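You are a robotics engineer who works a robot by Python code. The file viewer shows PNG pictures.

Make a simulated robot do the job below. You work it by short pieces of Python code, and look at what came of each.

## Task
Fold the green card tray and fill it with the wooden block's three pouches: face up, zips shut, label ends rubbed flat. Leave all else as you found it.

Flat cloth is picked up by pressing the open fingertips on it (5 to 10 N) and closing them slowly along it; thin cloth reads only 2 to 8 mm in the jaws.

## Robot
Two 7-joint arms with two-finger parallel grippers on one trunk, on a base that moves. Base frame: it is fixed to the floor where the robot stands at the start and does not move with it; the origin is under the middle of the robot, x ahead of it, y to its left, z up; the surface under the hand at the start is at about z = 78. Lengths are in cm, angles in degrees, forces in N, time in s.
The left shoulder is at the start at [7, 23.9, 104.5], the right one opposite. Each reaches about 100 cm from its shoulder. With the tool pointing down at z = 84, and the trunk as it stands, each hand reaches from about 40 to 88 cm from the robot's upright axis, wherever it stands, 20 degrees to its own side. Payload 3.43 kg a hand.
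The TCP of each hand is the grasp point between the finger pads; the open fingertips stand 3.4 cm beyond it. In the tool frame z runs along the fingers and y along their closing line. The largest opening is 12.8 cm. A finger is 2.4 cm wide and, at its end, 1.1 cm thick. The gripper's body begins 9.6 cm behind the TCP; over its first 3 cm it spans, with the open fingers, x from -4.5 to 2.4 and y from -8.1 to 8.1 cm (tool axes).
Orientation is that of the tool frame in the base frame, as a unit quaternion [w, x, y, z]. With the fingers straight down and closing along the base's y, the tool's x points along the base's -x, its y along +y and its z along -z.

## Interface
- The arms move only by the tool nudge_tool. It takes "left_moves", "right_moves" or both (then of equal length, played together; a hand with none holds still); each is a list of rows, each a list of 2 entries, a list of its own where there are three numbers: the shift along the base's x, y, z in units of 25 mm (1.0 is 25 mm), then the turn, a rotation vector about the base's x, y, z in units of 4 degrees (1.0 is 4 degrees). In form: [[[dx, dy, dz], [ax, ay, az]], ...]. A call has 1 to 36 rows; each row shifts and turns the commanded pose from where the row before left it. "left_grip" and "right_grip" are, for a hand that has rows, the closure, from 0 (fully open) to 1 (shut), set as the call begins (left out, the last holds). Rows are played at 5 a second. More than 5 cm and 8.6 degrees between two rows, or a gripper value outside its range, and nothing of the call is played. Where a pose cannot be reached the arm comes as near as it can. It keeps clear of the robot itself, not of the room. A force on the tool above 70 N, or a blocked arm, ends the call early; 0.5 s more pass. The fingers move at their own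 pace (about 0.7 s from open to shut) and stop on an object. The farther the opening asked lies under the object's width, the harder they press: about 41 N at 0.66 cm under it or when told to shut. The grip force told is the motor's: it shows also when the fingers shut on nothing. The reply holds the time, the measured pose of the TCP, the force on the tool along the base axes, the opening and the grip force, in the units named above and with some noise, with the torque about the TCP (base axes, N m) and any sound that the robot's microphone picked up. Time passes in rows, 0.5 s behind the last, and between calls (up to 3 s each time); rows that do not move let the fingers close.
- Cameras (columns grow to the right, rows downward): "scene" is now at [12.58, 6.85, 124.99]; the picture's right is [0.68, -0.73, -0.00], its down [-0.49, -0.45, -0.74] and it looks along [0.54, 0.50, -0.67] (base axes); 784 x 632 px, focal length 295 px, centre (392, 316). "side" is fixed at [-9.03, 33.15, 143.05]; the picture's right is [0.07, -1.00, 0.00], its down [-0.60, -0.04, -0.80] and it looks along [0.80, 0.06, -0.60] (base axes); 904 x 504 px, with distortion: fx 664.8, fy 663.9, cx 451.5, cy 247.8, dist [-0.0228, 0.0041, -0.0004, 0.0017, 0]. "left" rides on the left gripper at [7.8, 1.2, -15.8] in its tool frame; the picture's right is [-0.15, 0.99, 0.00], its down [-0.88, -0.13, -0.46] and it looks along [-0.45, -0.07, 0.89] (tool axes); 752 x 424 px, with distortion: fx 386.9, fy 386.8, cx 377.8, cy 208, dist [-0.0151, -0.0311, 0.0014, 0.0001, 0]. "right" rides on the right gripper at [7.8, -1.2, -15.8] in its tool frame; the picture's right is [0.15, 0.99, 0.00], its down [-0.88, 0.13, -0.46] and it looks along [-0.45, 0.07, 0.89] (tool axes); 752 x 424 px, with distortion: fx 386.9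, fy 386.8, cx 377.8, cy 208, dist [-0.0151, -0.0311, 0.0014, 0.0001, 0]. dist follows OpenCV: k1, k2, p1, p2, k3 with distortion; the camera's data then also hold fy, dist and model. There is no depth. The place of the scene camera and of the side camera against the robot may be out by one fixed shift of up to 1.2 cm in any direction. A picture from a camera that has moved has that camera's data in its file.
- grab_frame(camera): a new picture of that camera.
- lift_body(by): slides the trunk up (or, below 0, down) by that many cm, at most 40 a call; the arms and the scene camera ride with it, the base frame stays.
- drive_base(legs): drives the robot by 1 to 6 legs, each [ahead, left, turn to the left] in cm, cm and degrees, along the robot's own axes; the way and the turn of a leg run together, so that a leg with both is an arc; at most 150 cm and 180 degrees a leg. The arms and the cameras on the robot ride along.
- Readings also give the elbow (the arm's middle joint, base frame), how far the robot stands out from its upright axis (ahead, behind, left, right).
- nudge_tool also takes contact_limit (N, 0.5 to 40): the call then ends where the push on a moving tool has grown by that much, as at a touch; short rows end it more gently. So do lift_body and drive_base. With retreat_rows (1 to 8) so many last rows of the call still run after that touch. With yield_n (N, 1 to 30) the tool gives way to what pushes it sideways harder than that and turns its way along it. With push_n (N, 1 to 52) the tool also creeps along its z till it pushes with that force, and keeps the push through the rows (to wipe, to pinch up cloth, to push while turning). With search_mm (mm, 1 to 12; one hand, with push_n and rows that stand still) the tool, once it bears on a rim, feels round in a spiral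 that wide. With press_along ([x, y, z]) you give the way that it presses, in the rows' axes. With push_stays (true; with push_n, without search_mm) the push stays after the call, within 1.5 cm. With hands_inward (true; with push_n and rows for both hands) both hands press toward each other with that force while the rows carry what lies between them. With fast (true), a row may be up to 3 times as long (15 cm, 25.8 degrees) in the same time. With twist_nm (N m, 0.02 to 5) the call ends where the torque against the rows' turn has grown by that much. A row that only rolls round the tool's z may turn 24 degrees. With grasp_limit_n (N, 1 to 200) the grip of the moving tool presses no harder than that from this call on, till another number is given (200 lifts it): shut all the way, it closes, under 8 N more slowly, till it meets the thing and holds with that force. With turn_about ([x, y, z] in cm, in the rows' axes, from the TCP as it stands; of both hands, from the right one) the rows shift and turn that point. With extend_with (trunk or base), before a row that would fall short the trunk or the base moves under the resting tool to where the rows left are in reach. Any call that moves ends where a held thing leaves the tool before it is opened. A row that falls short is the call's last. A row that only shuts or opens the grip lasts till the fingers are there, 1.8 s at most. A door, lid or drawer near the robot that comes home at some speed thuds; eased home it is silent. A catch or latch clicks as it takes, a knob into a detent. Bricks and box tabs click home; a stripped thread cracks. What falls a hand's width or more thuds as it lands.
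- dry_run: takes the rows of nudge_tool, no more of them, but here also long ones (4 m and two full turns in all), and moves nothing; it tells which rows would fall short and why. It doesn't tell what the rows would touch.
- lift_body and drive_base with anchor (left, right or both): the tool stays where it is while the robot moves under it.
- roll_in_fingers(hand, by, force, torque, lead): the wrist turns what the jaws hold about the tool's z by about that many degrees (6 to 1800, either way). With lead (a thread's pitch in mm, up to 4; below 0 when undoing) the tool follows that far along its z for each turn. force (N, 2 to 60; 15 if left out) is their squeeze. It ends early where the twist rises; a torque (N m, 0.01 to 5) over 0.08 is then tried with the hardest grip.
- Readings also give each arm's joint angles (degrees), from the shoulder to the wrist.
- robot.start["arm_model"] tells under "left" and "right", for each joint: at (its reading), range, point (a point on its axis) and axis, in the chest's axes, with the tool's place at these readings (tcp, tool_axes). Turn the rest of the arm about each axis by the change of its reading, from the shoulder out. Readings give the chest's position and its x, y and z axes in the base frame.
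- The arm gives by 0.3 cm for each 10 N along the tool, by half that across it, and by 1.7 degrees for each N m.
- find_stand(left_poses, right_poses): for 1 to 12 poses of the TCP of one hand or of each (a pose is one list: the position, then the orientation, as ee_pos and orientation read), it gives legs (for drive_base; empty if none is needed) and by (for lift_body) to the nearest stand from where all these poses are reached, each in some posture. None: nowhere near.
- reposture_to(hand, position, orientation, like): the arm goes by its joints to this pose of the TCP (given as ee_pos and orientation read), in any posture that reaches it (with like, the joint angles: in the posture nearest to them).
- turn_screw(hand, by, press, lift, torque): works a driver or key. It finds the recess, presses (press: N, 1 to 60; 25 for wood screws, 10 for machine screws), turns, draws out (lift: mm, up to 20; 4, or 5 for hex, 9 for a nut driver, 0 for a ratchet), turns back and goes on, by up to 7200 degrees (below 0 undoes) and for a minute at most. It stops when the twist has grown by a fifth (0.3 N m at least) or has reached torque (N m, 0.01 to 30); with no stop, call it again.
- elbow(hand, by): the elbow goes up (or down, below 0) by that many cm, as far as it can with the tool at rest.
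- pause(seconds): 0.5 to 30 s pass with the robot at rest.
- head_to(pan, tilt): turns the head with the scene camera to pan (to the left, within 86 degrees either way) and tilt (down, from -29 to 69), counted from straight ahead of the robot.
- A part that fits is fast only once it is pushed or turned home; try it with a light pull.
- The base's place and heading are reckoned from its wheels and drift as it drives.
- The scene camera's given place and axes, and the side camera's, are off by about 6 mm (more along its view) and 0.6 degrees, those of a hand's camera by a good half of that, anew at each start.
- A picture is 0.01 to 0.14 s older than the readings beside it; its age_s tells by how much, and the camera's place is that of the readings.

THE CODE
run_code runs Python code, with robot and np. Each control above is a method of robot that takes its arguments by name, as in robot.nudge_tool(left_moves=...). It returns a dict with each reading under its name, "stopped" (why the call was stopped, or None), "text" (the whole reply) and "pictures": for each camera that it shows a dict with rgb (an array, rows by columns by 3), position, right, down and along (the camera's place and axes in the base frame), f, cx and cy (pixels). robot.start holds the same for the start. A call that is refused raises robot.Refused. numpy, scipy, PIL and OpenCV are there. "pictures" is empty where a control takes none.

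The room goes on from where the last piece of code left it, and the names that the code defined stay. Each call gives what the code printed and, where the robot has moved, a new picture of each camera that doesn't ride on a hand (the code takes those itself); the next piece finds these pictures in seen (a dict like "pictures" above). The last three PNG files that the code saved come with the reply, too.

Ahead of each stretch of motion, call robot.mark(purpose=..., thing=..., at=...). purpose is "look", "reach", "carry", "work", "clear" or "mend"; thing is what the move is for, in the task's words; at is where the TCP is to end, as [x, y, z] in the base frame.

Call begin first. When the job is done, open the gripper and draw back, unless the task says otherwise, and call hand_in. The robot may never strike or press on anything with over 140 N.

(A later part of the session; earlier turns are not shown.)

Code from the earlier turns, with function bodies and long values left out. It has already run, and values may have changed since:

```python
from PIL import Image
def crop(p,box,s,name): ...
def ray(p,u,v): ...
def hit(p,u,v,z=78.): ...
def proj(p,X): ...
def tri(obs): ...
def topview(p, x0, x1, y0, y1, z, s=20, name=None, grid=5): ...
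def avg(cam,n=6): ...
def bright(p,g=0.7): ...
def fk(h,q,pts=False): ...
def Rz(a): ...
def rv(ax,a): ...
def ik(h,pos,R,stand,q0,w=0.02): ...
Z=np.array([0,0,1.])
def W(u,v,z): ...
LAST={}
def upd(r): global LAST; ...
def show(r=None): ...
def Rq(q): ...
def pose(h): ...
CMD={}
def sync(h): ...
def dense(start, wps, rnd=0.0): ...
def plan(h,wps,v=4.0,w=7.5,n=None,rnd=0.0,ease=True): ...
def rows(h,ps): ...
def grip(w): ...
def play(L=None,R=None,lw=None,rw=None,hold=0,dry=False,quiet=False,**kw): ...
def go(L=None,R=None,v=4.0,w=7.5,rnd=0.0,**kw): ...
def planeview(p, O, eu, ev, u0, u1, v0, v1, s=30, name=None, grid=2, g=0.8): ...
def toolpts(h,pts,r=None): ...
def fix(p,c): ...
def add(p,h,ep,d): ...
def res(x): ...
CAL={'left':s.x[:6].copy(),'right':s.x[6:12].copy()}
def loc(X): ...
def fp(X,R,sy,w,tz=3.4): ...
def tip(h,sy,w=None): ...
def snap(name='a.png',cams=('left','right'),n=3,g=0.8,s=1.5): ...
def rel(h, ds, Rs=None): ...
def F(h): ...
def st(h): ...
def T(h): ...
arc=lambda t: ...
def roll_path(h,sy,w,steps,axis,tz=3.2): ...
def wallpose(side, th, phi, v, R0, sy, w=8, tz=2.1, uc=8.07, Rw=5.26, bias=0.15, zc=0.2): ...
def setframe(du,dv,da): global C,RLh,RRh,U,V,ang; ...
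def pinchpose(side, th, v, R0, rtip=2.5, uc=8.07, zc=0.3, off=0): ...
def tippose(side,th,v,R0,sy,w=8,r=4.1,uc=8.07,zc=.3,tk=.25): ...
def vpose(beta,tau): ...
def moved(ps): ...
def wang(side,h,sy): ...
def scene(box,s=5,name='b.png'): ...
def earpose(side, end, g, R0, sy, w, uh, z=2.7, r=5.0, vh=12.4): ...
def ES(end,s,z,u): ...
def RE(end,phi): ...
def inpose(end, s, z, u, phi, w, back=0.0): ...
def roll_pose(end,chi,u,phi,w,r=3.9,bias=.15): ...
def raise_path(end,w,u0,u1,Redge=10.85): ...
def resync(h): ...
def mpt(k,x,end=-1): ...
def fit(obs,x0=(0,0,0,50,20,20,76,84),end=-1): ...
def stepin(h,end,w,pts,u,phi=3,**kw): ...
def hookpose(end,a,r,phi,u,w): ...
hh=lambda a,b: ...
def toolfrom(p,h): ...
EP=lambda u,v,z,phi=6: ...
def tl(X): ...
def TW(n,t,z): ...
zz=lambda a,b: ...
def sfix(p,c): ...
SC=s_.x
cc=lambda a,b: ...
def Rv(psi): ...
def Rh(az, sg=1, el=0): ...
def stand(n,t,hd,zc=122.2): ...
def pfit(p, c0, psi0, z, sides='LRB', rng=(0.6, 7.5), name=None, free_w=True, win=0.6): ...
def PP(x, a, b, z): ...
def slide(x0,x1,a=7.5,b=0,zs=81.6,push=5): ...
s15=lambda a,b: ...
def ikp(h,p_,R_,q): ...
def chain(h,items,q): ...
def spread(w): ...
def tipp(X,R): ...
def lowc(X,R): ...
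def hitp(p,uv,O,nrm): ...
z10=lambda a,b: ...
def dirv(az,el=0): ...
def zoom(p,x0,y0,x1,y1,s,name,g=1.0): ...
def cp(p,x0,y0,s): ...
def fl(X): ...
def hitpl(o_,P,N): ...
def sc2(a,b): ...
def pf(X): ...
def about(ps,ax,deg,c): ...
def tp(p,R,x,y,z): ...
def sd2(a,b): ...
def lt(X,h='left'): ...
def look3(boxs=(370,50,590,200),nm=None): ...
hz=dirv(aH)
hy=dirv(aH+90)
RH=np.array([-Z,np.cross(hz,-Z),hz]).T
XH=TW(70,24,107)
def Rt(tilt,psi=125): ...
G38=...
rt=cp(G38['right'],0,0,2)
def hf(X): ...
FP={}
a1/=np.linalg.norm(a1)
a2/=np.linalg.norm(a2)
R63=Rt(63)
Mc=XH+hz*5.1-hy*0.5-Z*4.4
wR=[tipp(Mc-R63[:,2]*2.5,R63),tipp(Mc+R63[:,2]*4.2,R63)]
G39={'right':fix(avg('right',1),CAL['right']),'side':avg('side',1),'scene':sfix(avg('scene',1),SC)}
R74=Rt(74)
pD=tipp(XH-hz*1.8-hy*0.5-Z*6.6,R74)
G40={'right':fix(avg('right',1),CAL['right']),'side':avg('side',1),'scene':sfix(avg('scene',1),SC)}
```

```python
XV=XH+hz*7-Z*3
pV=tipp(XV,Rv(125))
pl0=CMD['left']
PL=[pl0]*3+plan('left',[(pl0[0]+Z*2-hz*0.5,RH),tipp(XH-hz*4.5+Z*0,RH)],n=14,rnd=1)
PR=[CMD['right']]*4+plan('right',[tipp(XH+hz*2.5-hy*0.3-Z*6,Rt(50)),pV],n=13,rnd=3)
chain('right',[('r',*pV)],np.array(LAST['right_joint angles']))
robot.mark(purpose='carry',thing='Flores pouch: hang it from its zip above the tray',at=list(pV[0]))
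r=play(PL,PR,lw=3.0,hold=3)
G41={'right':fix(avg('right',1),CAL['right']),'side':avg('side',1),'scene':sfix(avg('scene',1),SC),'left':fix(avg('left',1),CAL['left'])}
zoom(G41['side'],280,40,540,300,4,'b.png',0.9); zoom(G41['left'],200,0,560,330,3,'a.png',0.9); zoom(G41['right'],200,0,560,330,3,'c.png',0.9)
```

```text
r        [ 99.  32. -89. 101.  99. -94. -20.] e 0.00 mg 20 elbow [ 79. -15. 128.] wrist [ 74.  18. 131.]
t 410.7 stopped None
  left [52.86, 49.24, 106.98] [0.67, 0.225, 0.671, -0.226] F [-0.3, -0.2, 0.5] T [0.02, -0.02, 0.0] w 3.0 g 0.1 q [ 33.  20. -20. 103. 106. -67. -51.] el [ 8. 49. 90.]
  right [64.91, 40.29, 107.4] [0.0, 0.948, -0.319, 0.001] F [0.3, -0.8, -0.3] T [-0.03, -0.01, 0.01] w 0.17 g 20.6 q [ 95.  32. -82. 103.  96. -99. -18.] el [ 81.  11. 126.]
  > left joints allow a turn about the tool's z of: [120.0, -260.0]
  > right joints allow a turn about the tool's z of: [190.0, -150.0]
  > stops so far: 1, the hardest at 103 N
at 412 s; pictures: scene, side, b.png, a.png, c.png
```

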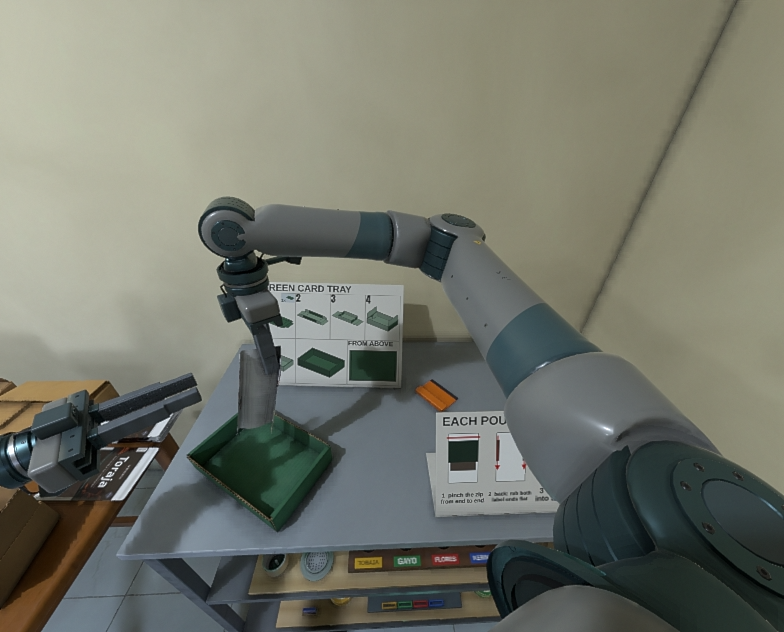

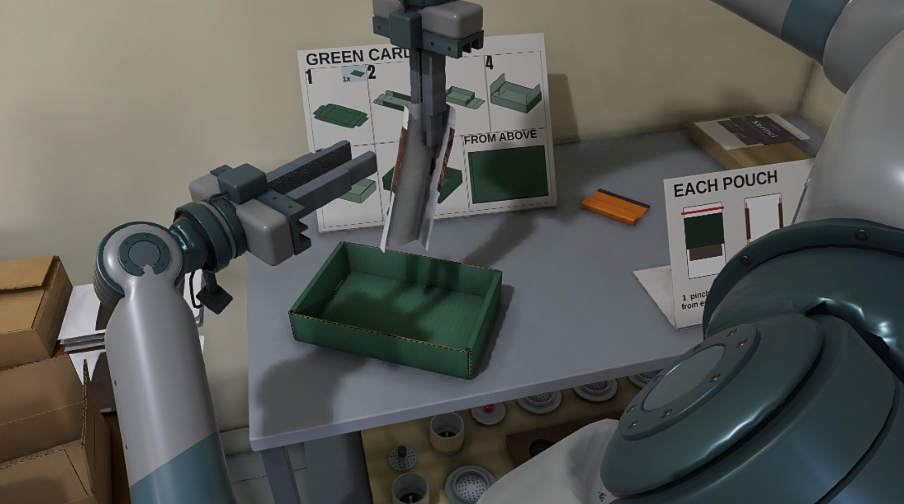

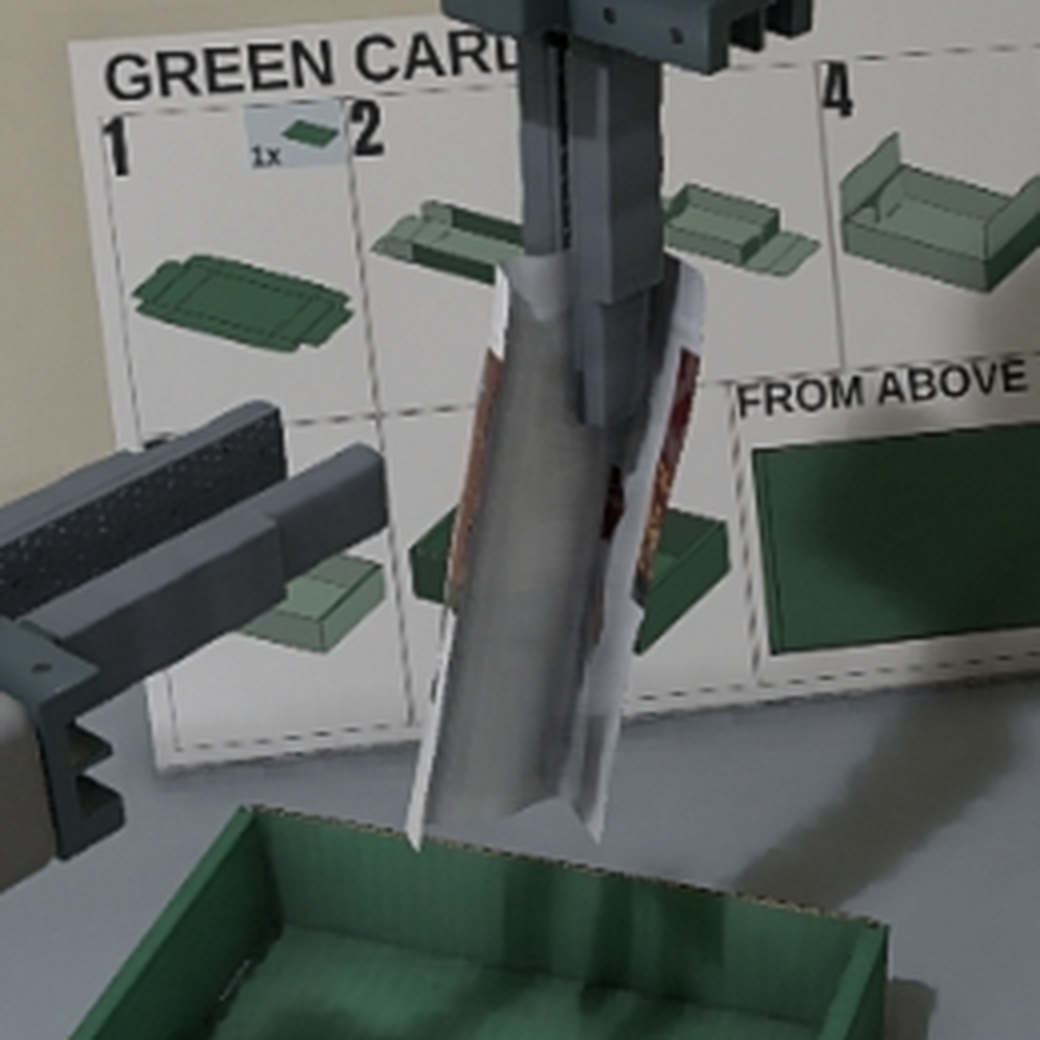

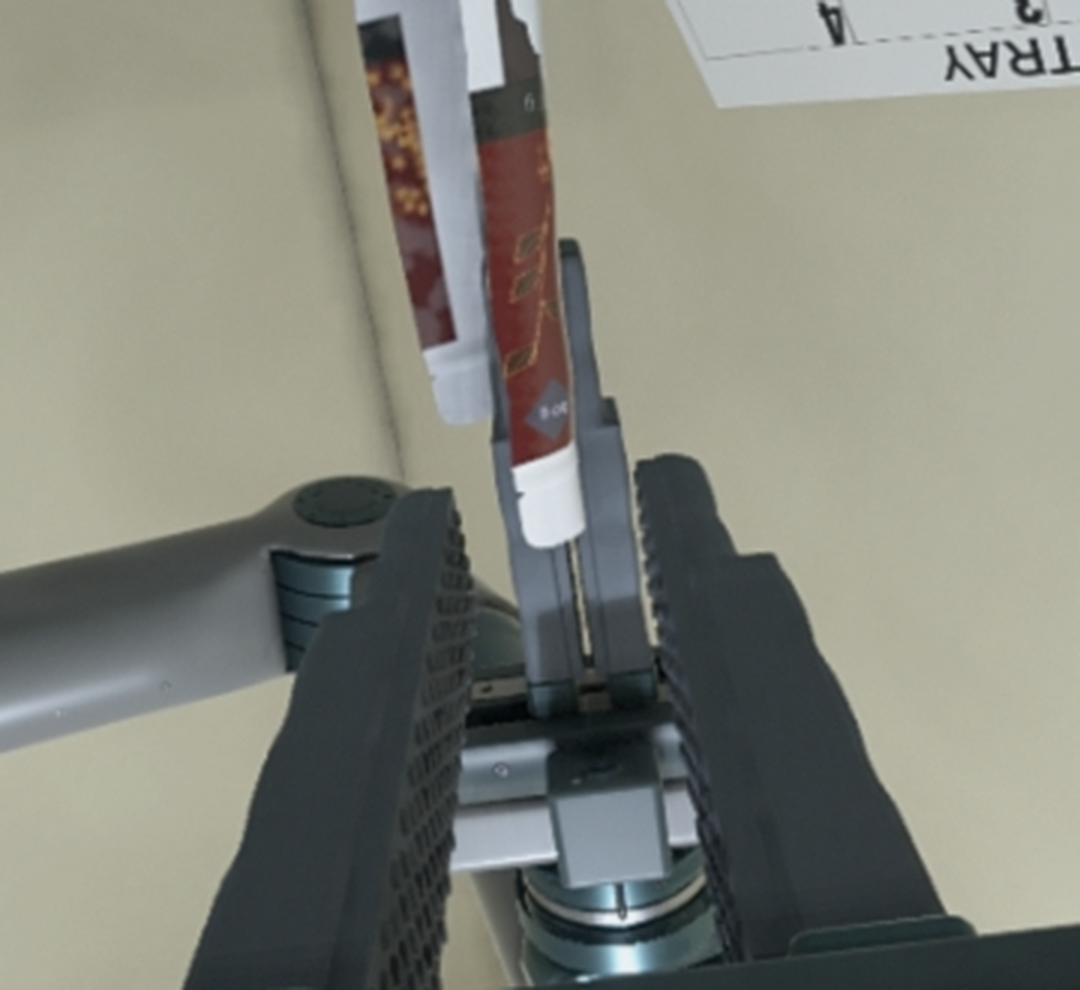

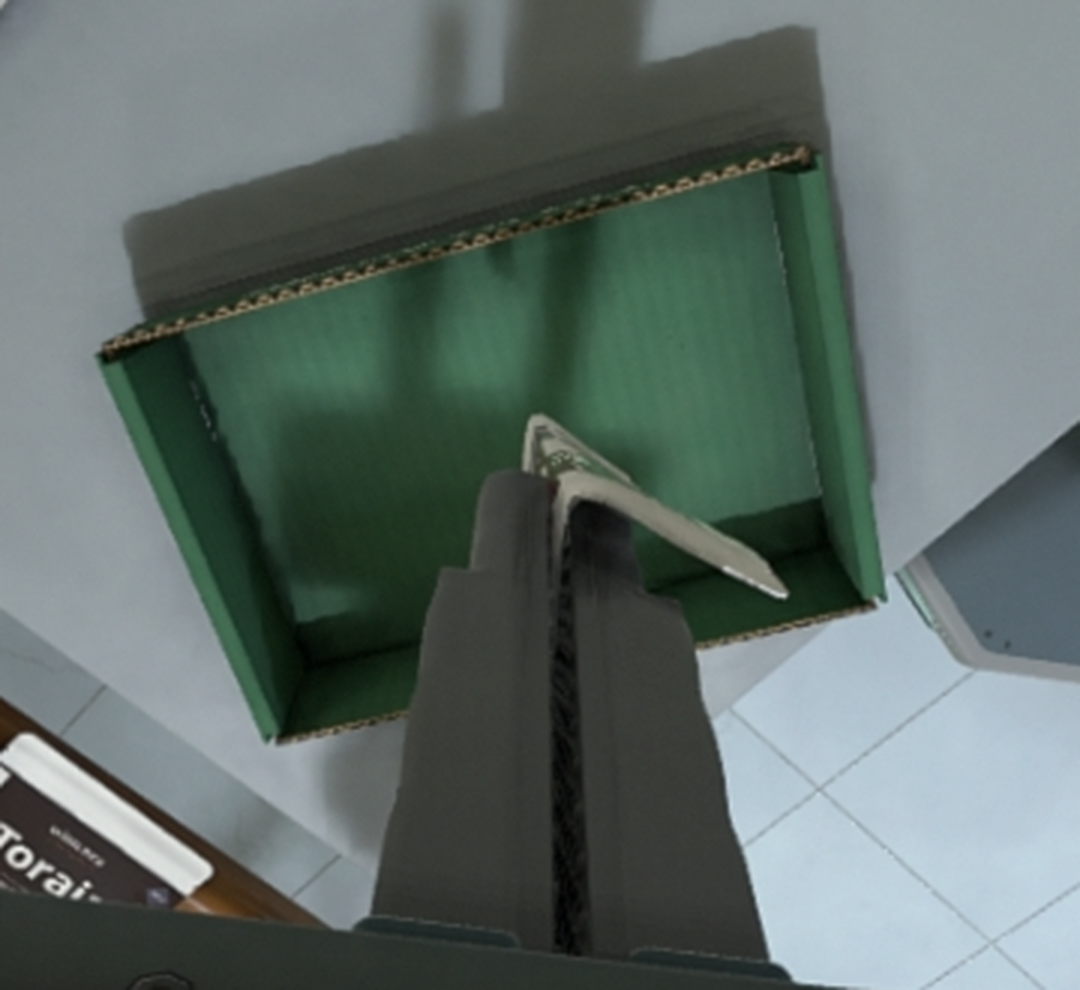

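```python
fr=[fix(avg('right',1),CAL['right']) for i in range(4)]
im=np.hstack([f['rgb'][110:230,350:480] for f in fr]); Image.fromarray(im).resize((im.shape[1]*4,im.shape[0]*4),Image.LANCZOS).save('c.png')
G42={'right':fr[-1],'side':avg('side',3),'scene':sfix(avg('scene',3),SC),'left':fix(avg('left',3),CAL['left'])}
zoom(G42['scene'],200,320,320,450,9,'b.png',0.9); zoom(G42['left'],280,0,440,200,6,'a.png',0.9)
r=upd(robot.pause(seconds=0.5)); print(LAST['right_gripper_width'],LAST['right_grip_force'])
```

```text
0.17 20.2
at 416 s; pictures: scene, side, b.png, a.png
```

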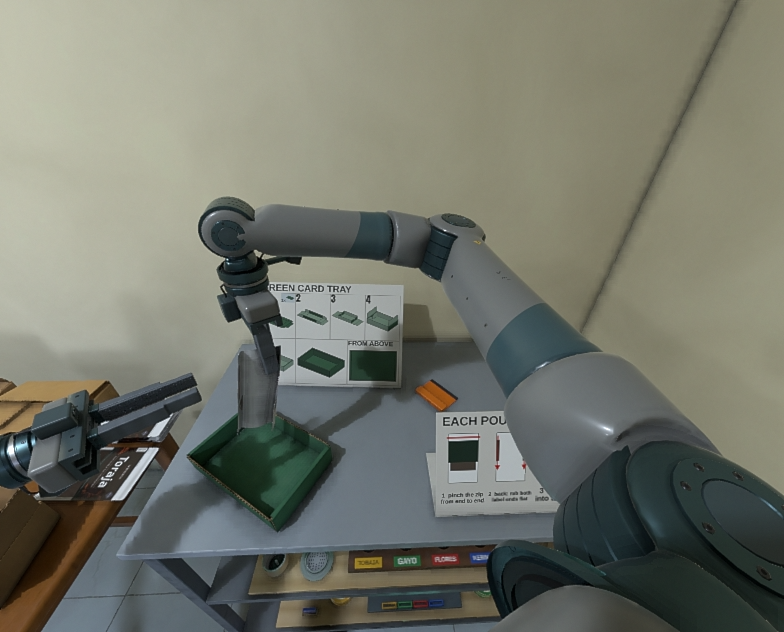

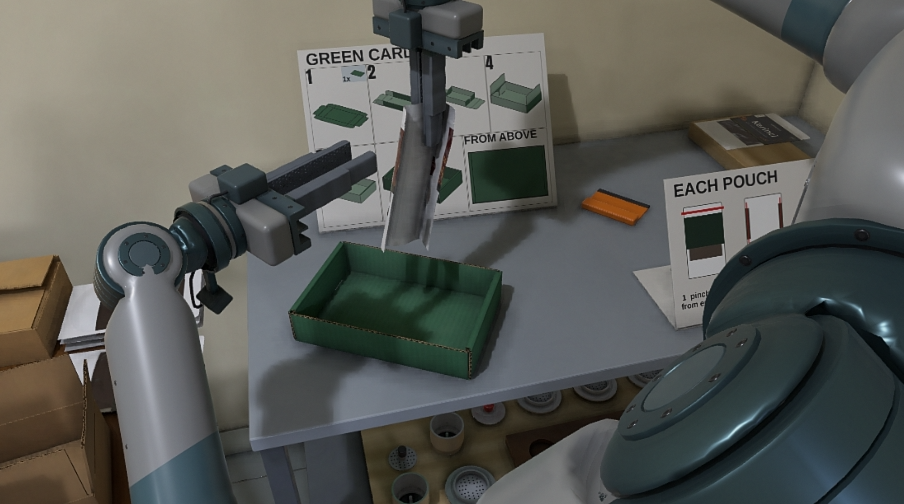

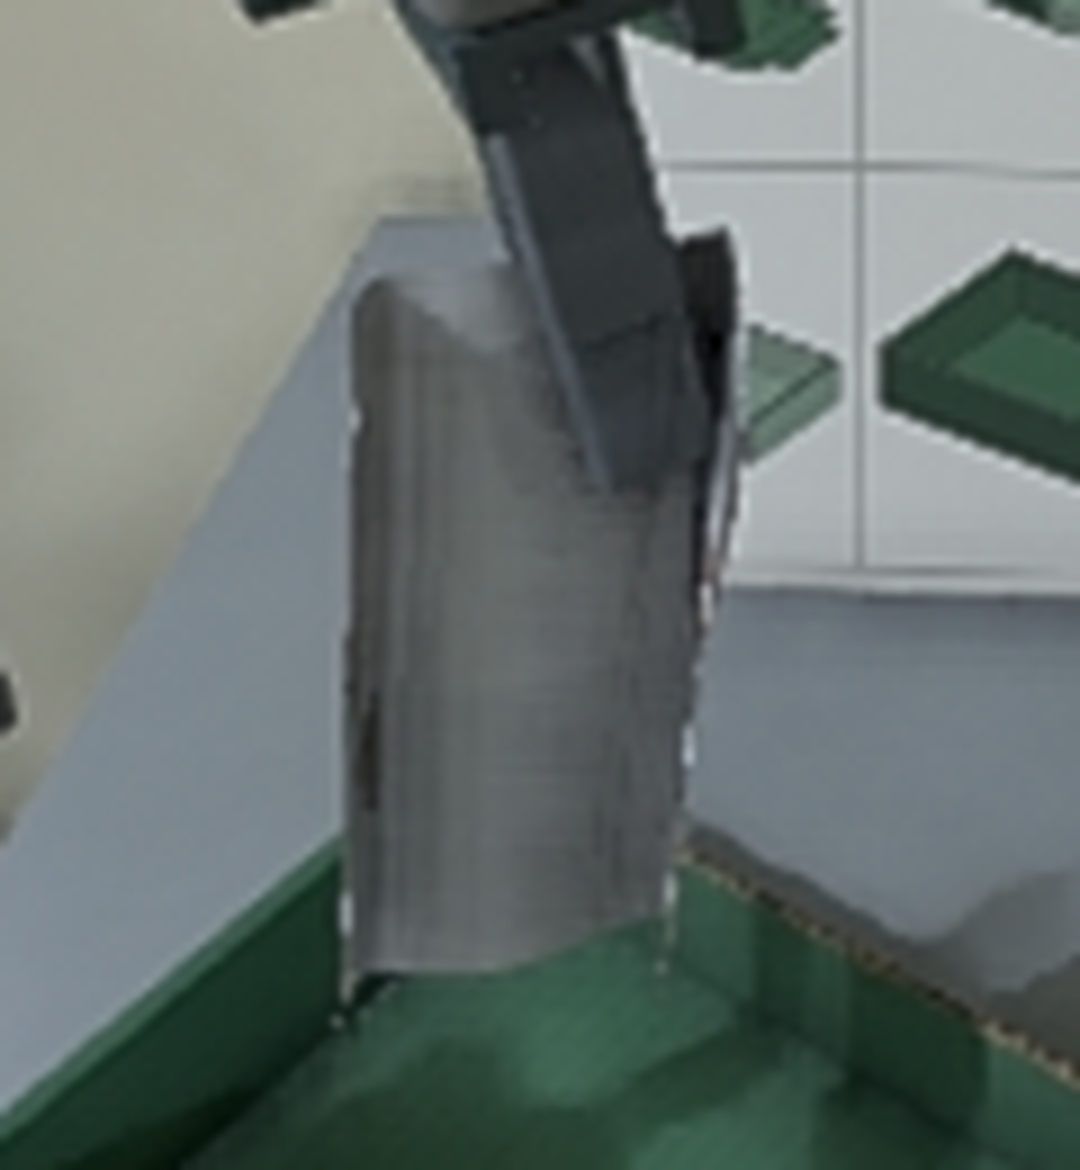

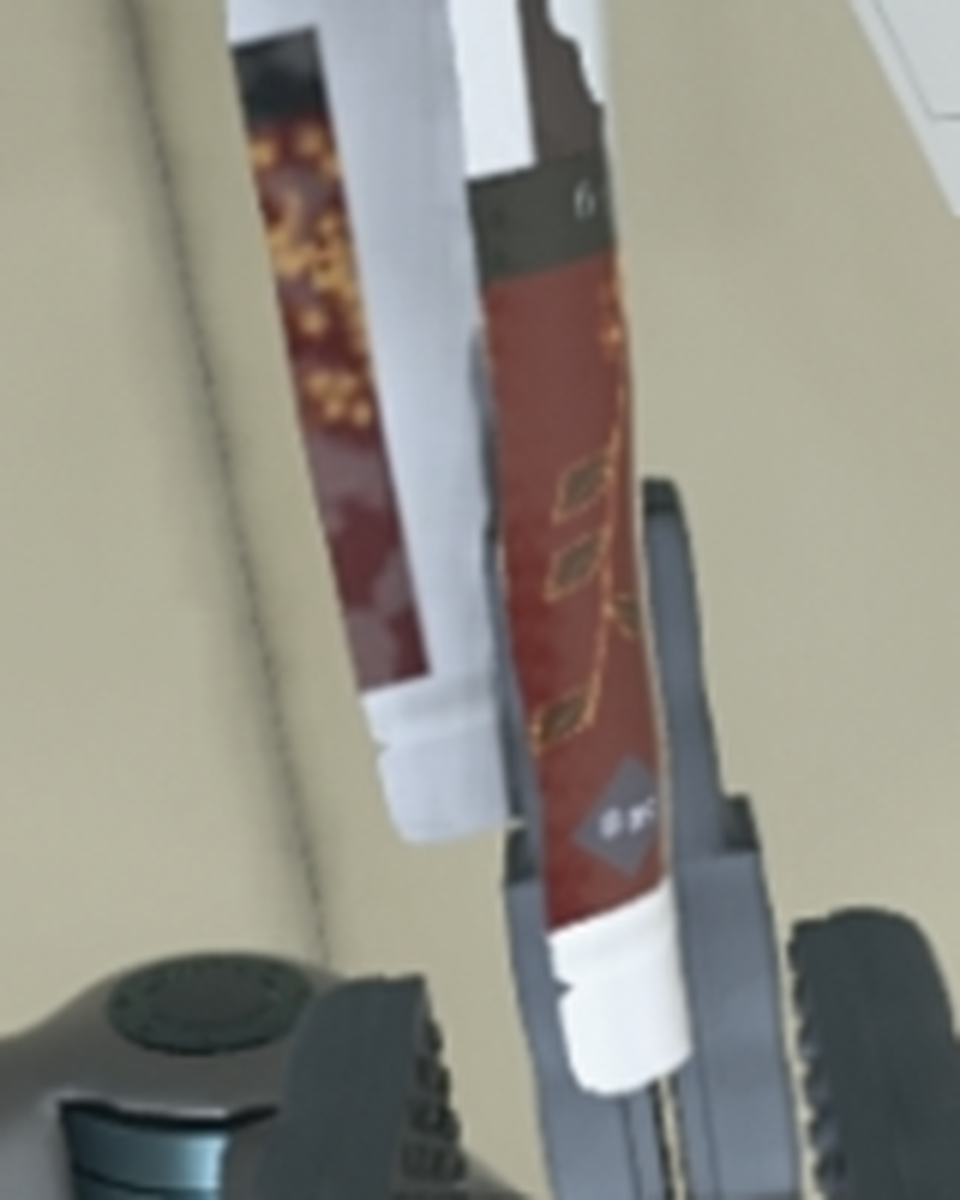

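```python
zoom(G42['side'],360,90,480,260,7,'b.png',0.8)
lf=cp(G42['left'],280,0,6); sd=cp(G41['side'],280,40,4); sc=cp(G42['scene'],200,320,9)
pl,Rl_=pose('left'); pr,Rr=pose('right')
for nm,X,o in (('l tip',tp(pl,Rl_,-1.2,-2.6,3.4),(385,457)),('l tip2',tp(pl,Rl_,1.2,-2.6,3.4),(386,520)),('r',tp(pr,Rr,-1.2,1.2,3.4),(607,428)),('r2',tp(pr,Rr,1.2,1.2,3.4),(643,410))):
    print(nm,(proj(G41['side'],X)[0]-np.array(sd(*o)[1:])).round(1))
print(Rr[:,1]@hy)
us=np.array([7.0,-5.0])
def vf(X): d=np.array(X)-XV; return np.array([d@hz,d@hy,d[2]]).round(2)
for k,o in {'A top':[lf(575,1095),sd2(497,258)],'A lab top':[lf(548,935),sd2(487,350)],'A lab bot':[lf(466,180),sd2(450,600)],'B top':[lf(392,843),sd2(703,268)],'B lab top':[lf(360,693),sd2(700,352)],'B lab top in':[lf(430,675),sd2(682,347)],'B lab bot':[lf(230,45),sd2(645,608)],'footA':[sc2(340,1020),sd2(418,850)],'footB':[sc2(662,970),sd2(600,842)],'ridge foot':[sc2(660,915),sd2(562,792)]}.items():
    X,e=tri(o); FP[k]=X; print(k,vf(X),e)
```

```text
l tip [ 5.5 -4.8]
l tip2 [ 6.7 -1.3]
r [ 4.6 -2.4]
r2 [ 8.6 -4.8]
-0.9999999975086368
A top [-4.66 -0.56  6.69] [0.35, 0.35]
A lab top [-5.44 -0.62  4.24] [0.19, 0.19]
A lab bot [-7.04 -0.14 -3.67] [0.19, 0.19]
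B top [ 1.47 -2.97  5.  ] [0.3, 0.3]
B lab top [ 1.07 -3.09  2.6 ] [0.12, 0.12]
B lab top in [ 1.24 -2.17  2.48] [0.04, 0.04]
B lab bot [-1.31 -2.88 -5.39] [0.06, 0.06]
footA [ -9.57  -0.59 -11.31] [0.02, 0.02]
footB [ -3.34  -2.36 -13.32] [0.34, 0.34]
ridge foot [ -2.9   -0.66 -12.8 ] [0.13, 0.13]
at 416 s; pictures: b.png
```

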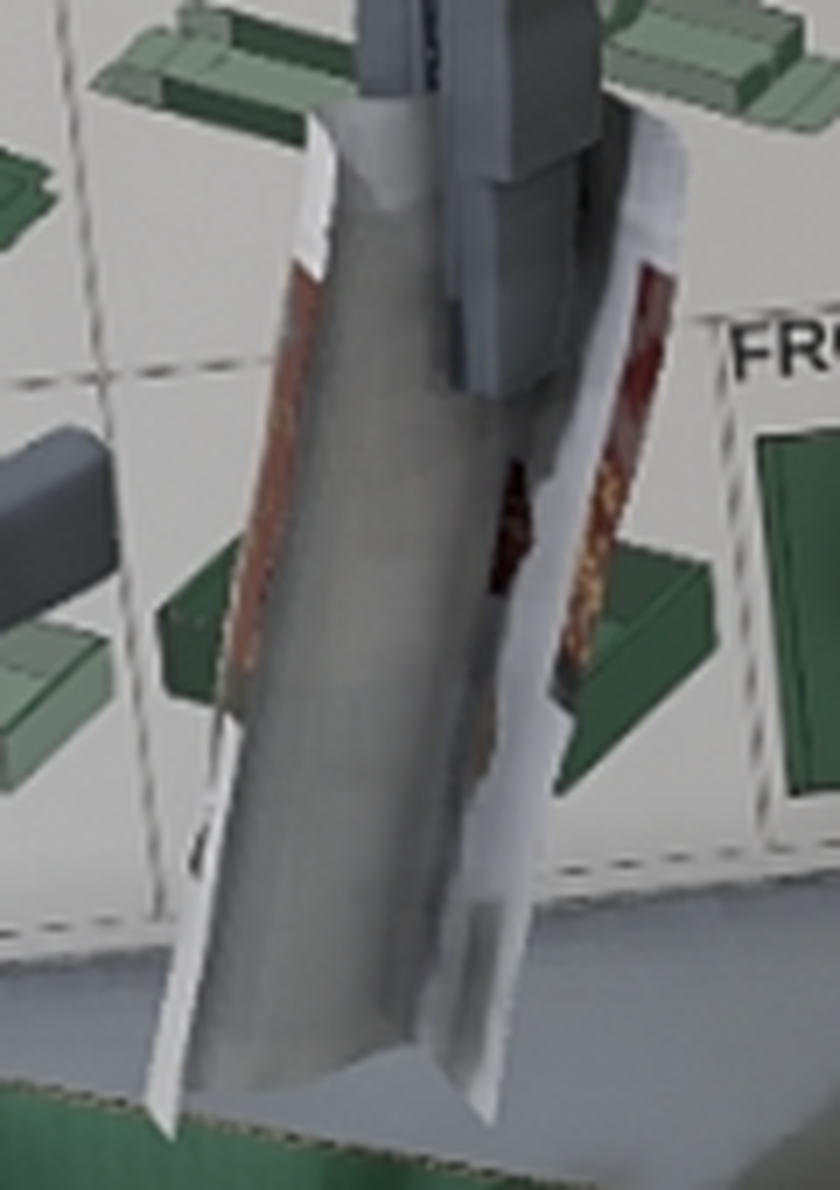

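```python
th=np.radians(14.7); ey=np.cos(th)*hz-np.sin(th)*Z; eb=-np.sin(th)*hz-np.cos(th)*Z
O=XV-4.5*hz+6.65*Z-1.71*ey
def SP(y,b,d=0): return O+y*ey+b*eb+d*hy
RLs=np.array([eb,np.cross(ey,eb),ey]).T; print(RLs[:,1]@hy)
wL=[tipp(SP(-1.0,2.5,-0.4),RLs),tipp(SP(4.3,2.5,-0.4),RLs)]
robot.mark(purpose='reach',thing='Flores pouch: one end of its zip',at=list(wL[-1][0]))
r=go(L=wL,v=2,w=6,rnd=1.5,lw=4.2)
G43={'side':avg('side',1),'scene':sfix(avg('scene',2),SC),'left':fix(avg('left',1),CAL['left'])}
zoom(G43['side'],330,60,490,260,6,'b.png',0.8); zoom(G43['left'],230,0,530,300,3.5,'a.png',0.9); zoom(G43['scene'],180,310,320,450,8,'c.png',0.9)
```

```text
1.0
t 417.7 stopped None
  left [59.95, 43.49, 108.33] [0.58, 0.254, 0.75, -0.194] F [0.3, -0.2, 0.1] T [0.0, 0.05, 0.03] w 4.22 g 0.2 q [ 45.  16. -33. 105.  90. -67. -33.] el [14. 53. 95.]
  right [64.9, 40.28, 107.41] [-0.001, 0.948, -0.319, 0.0] F [0.1, -1.0, 0.0] T [-0.03, 0.08, 0.02] w 0.17 g 20.1 q [ 95.  32. -82. 103.  96. -99. -18.] el [ 81.  11. 126.]
  > left joints allow a turn about the tool's z of: [130.0, -200.0]
  > stops so far: 1, the hardest at 103 N
at 419 s; pictures: scene, side, b.png, a.png, c.png
```

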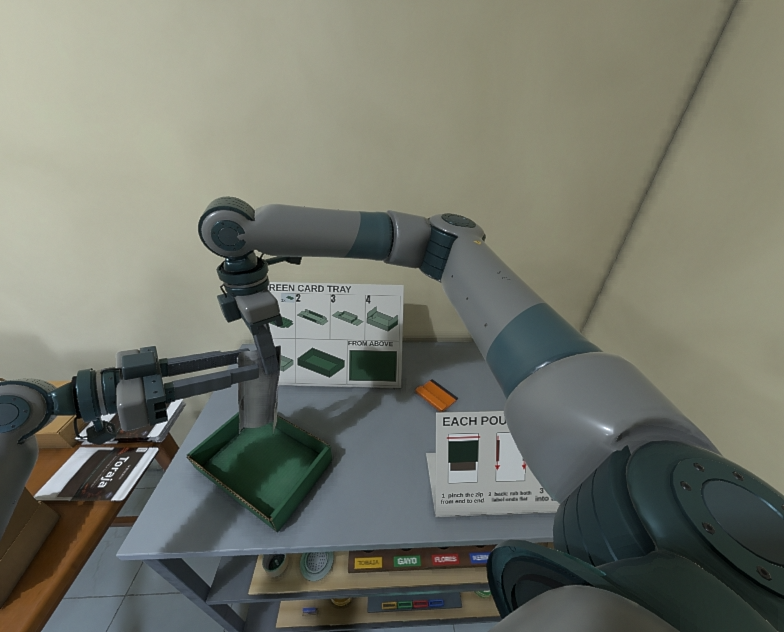

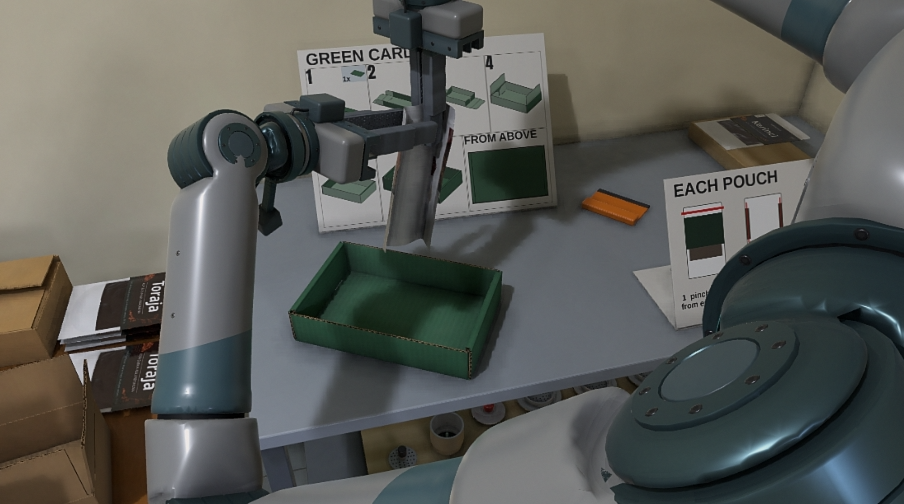

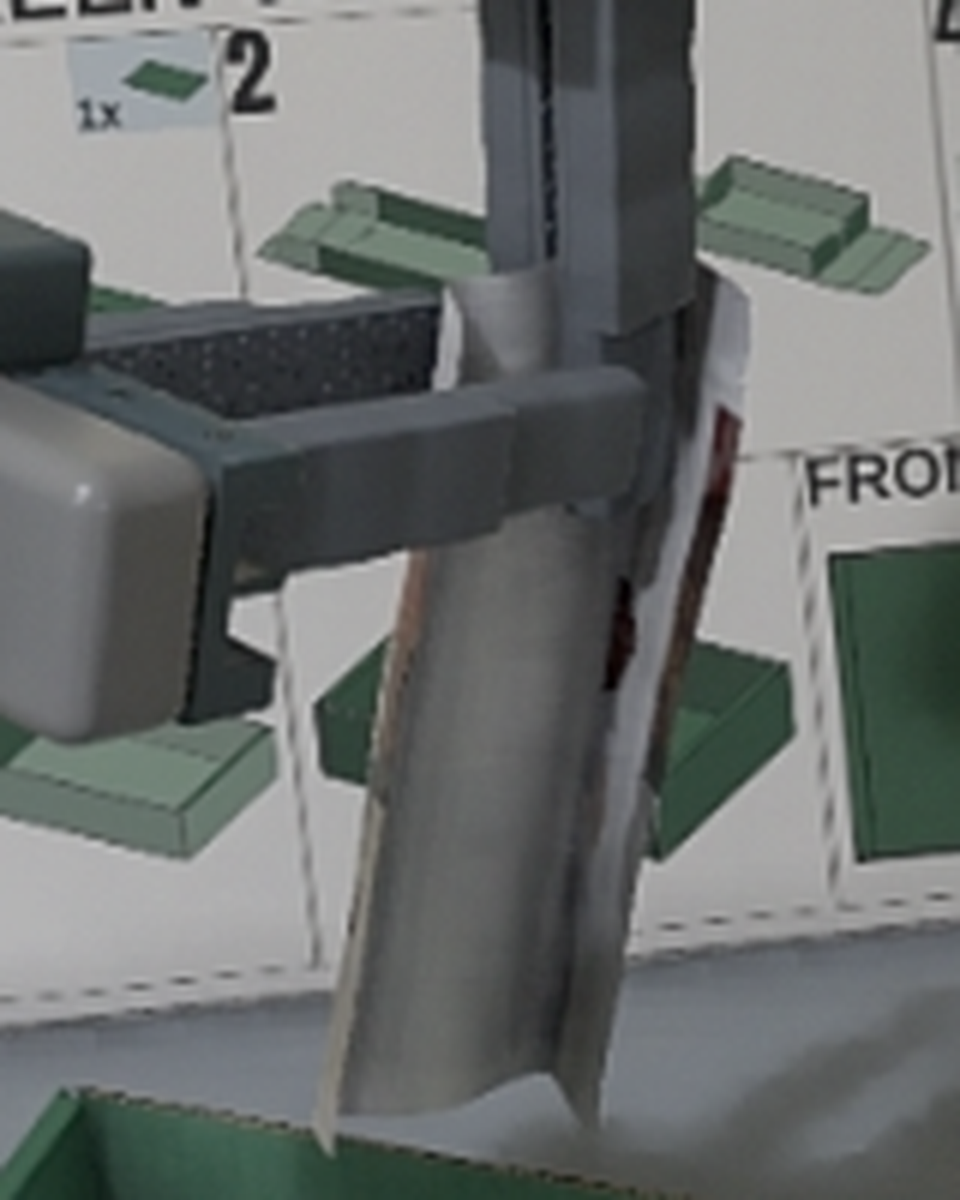

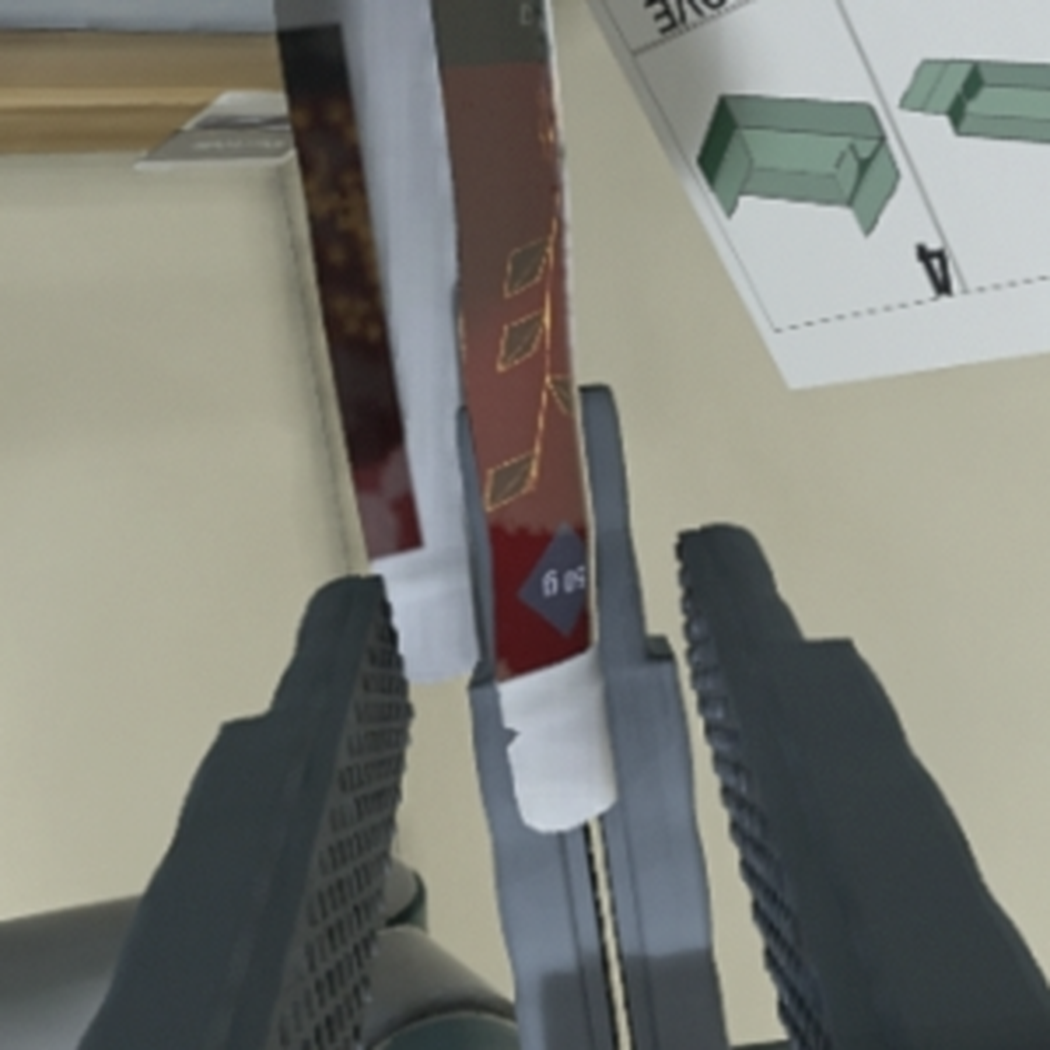

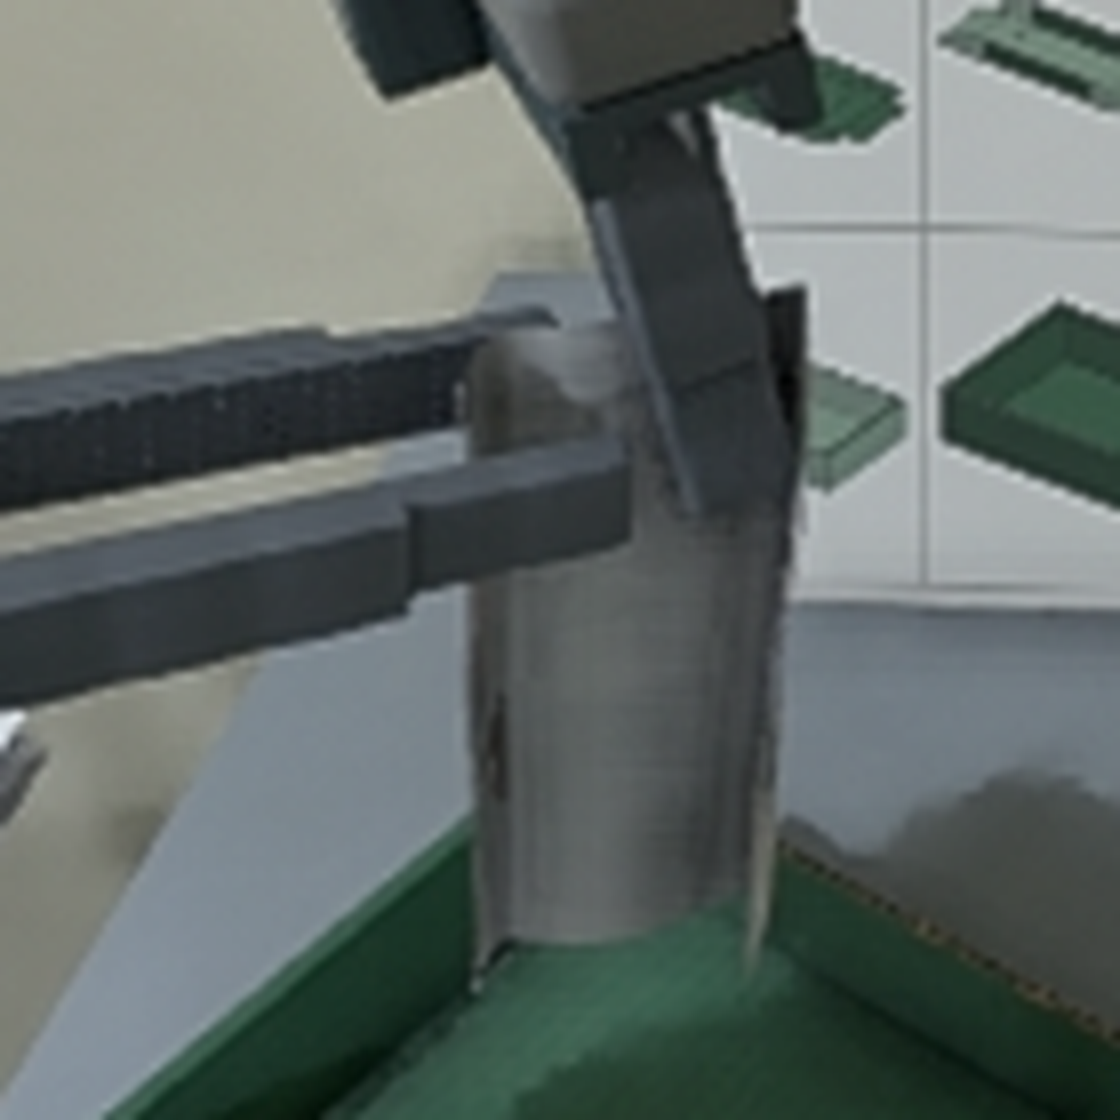

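```python
robot.mark(purpose='work',thing='Flores pouch: pinch the zip at one end',at=list(tipp(SP(4.3,2.5,0),RLs)[0]))
play(L=[tipp(SP(4.3,2.5,-0.2),RLs),tipp(SP(4.1,2.5,0.4),RLs),tipp(SP(3.8,2.5,0.9),RLs)],lw=2.4,quiet=True)
f0=fix(avg('left',1),CAL['left'])
play(L=[tipp(SP(4.0,2.5,0.3),RLs),tipp(SP(4.3,2.5,0.0),RLs)],lw=1.0,quiet=True)
f1=fix(avg('left',1),CAL['left'])
r=play(L=[tipp(SP(4.3,2.5,0.0),RLs)],lw=0.0,grasp_limit_n=12)
G44={'side':avg('side',1),'scene':sfix(avg('scene',2),SC),'left':fix(avg('left',1),CAL['left'])}
im=np.hstack([f['rgb'][0:300,280:460] for f in (f0,f1,G44['left'])]); Image.fromarray(im).resize((im.shape[1]*3,im.shape[0]*3),Image.LANCZOS).save('a.png')
zoom(G44['side'],330,60,490,260,6,'b.png',0.8); zoom(G44['scene'],180,310,320,450,8,'c.png',0.9)
```

```text
t 422.6 stopped None
  left [59.88, 43.86, 108.52] [0.58, 0.253, 0.75, -0.193] F [0.8, -0.5, 0.5] T [-0.01, 0.0, -0.03] w 0.19 g 7.6 q [ 45.  16. -33. 105.  90. -67. -34.] el [14. 53. 94.]
  right [64.9, 40.28, 107.4] [-0.001, 0.948, -0.319, 0.0] F [0.3, 0.1, 0.2] T [0.01, 0.02, 0.03] w 0.17 g 20.1 q [ 95.  32. -82. 103.  96. -99. -18.] el [ 81.  11. 126.]
  > left joints allow a turn about the tool's z of: [130.0, -200.0]
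  > stops so far: 1, the hardest at 103 N
at 424 s; pictures: scene, side, a.png, b.png, c.png
```

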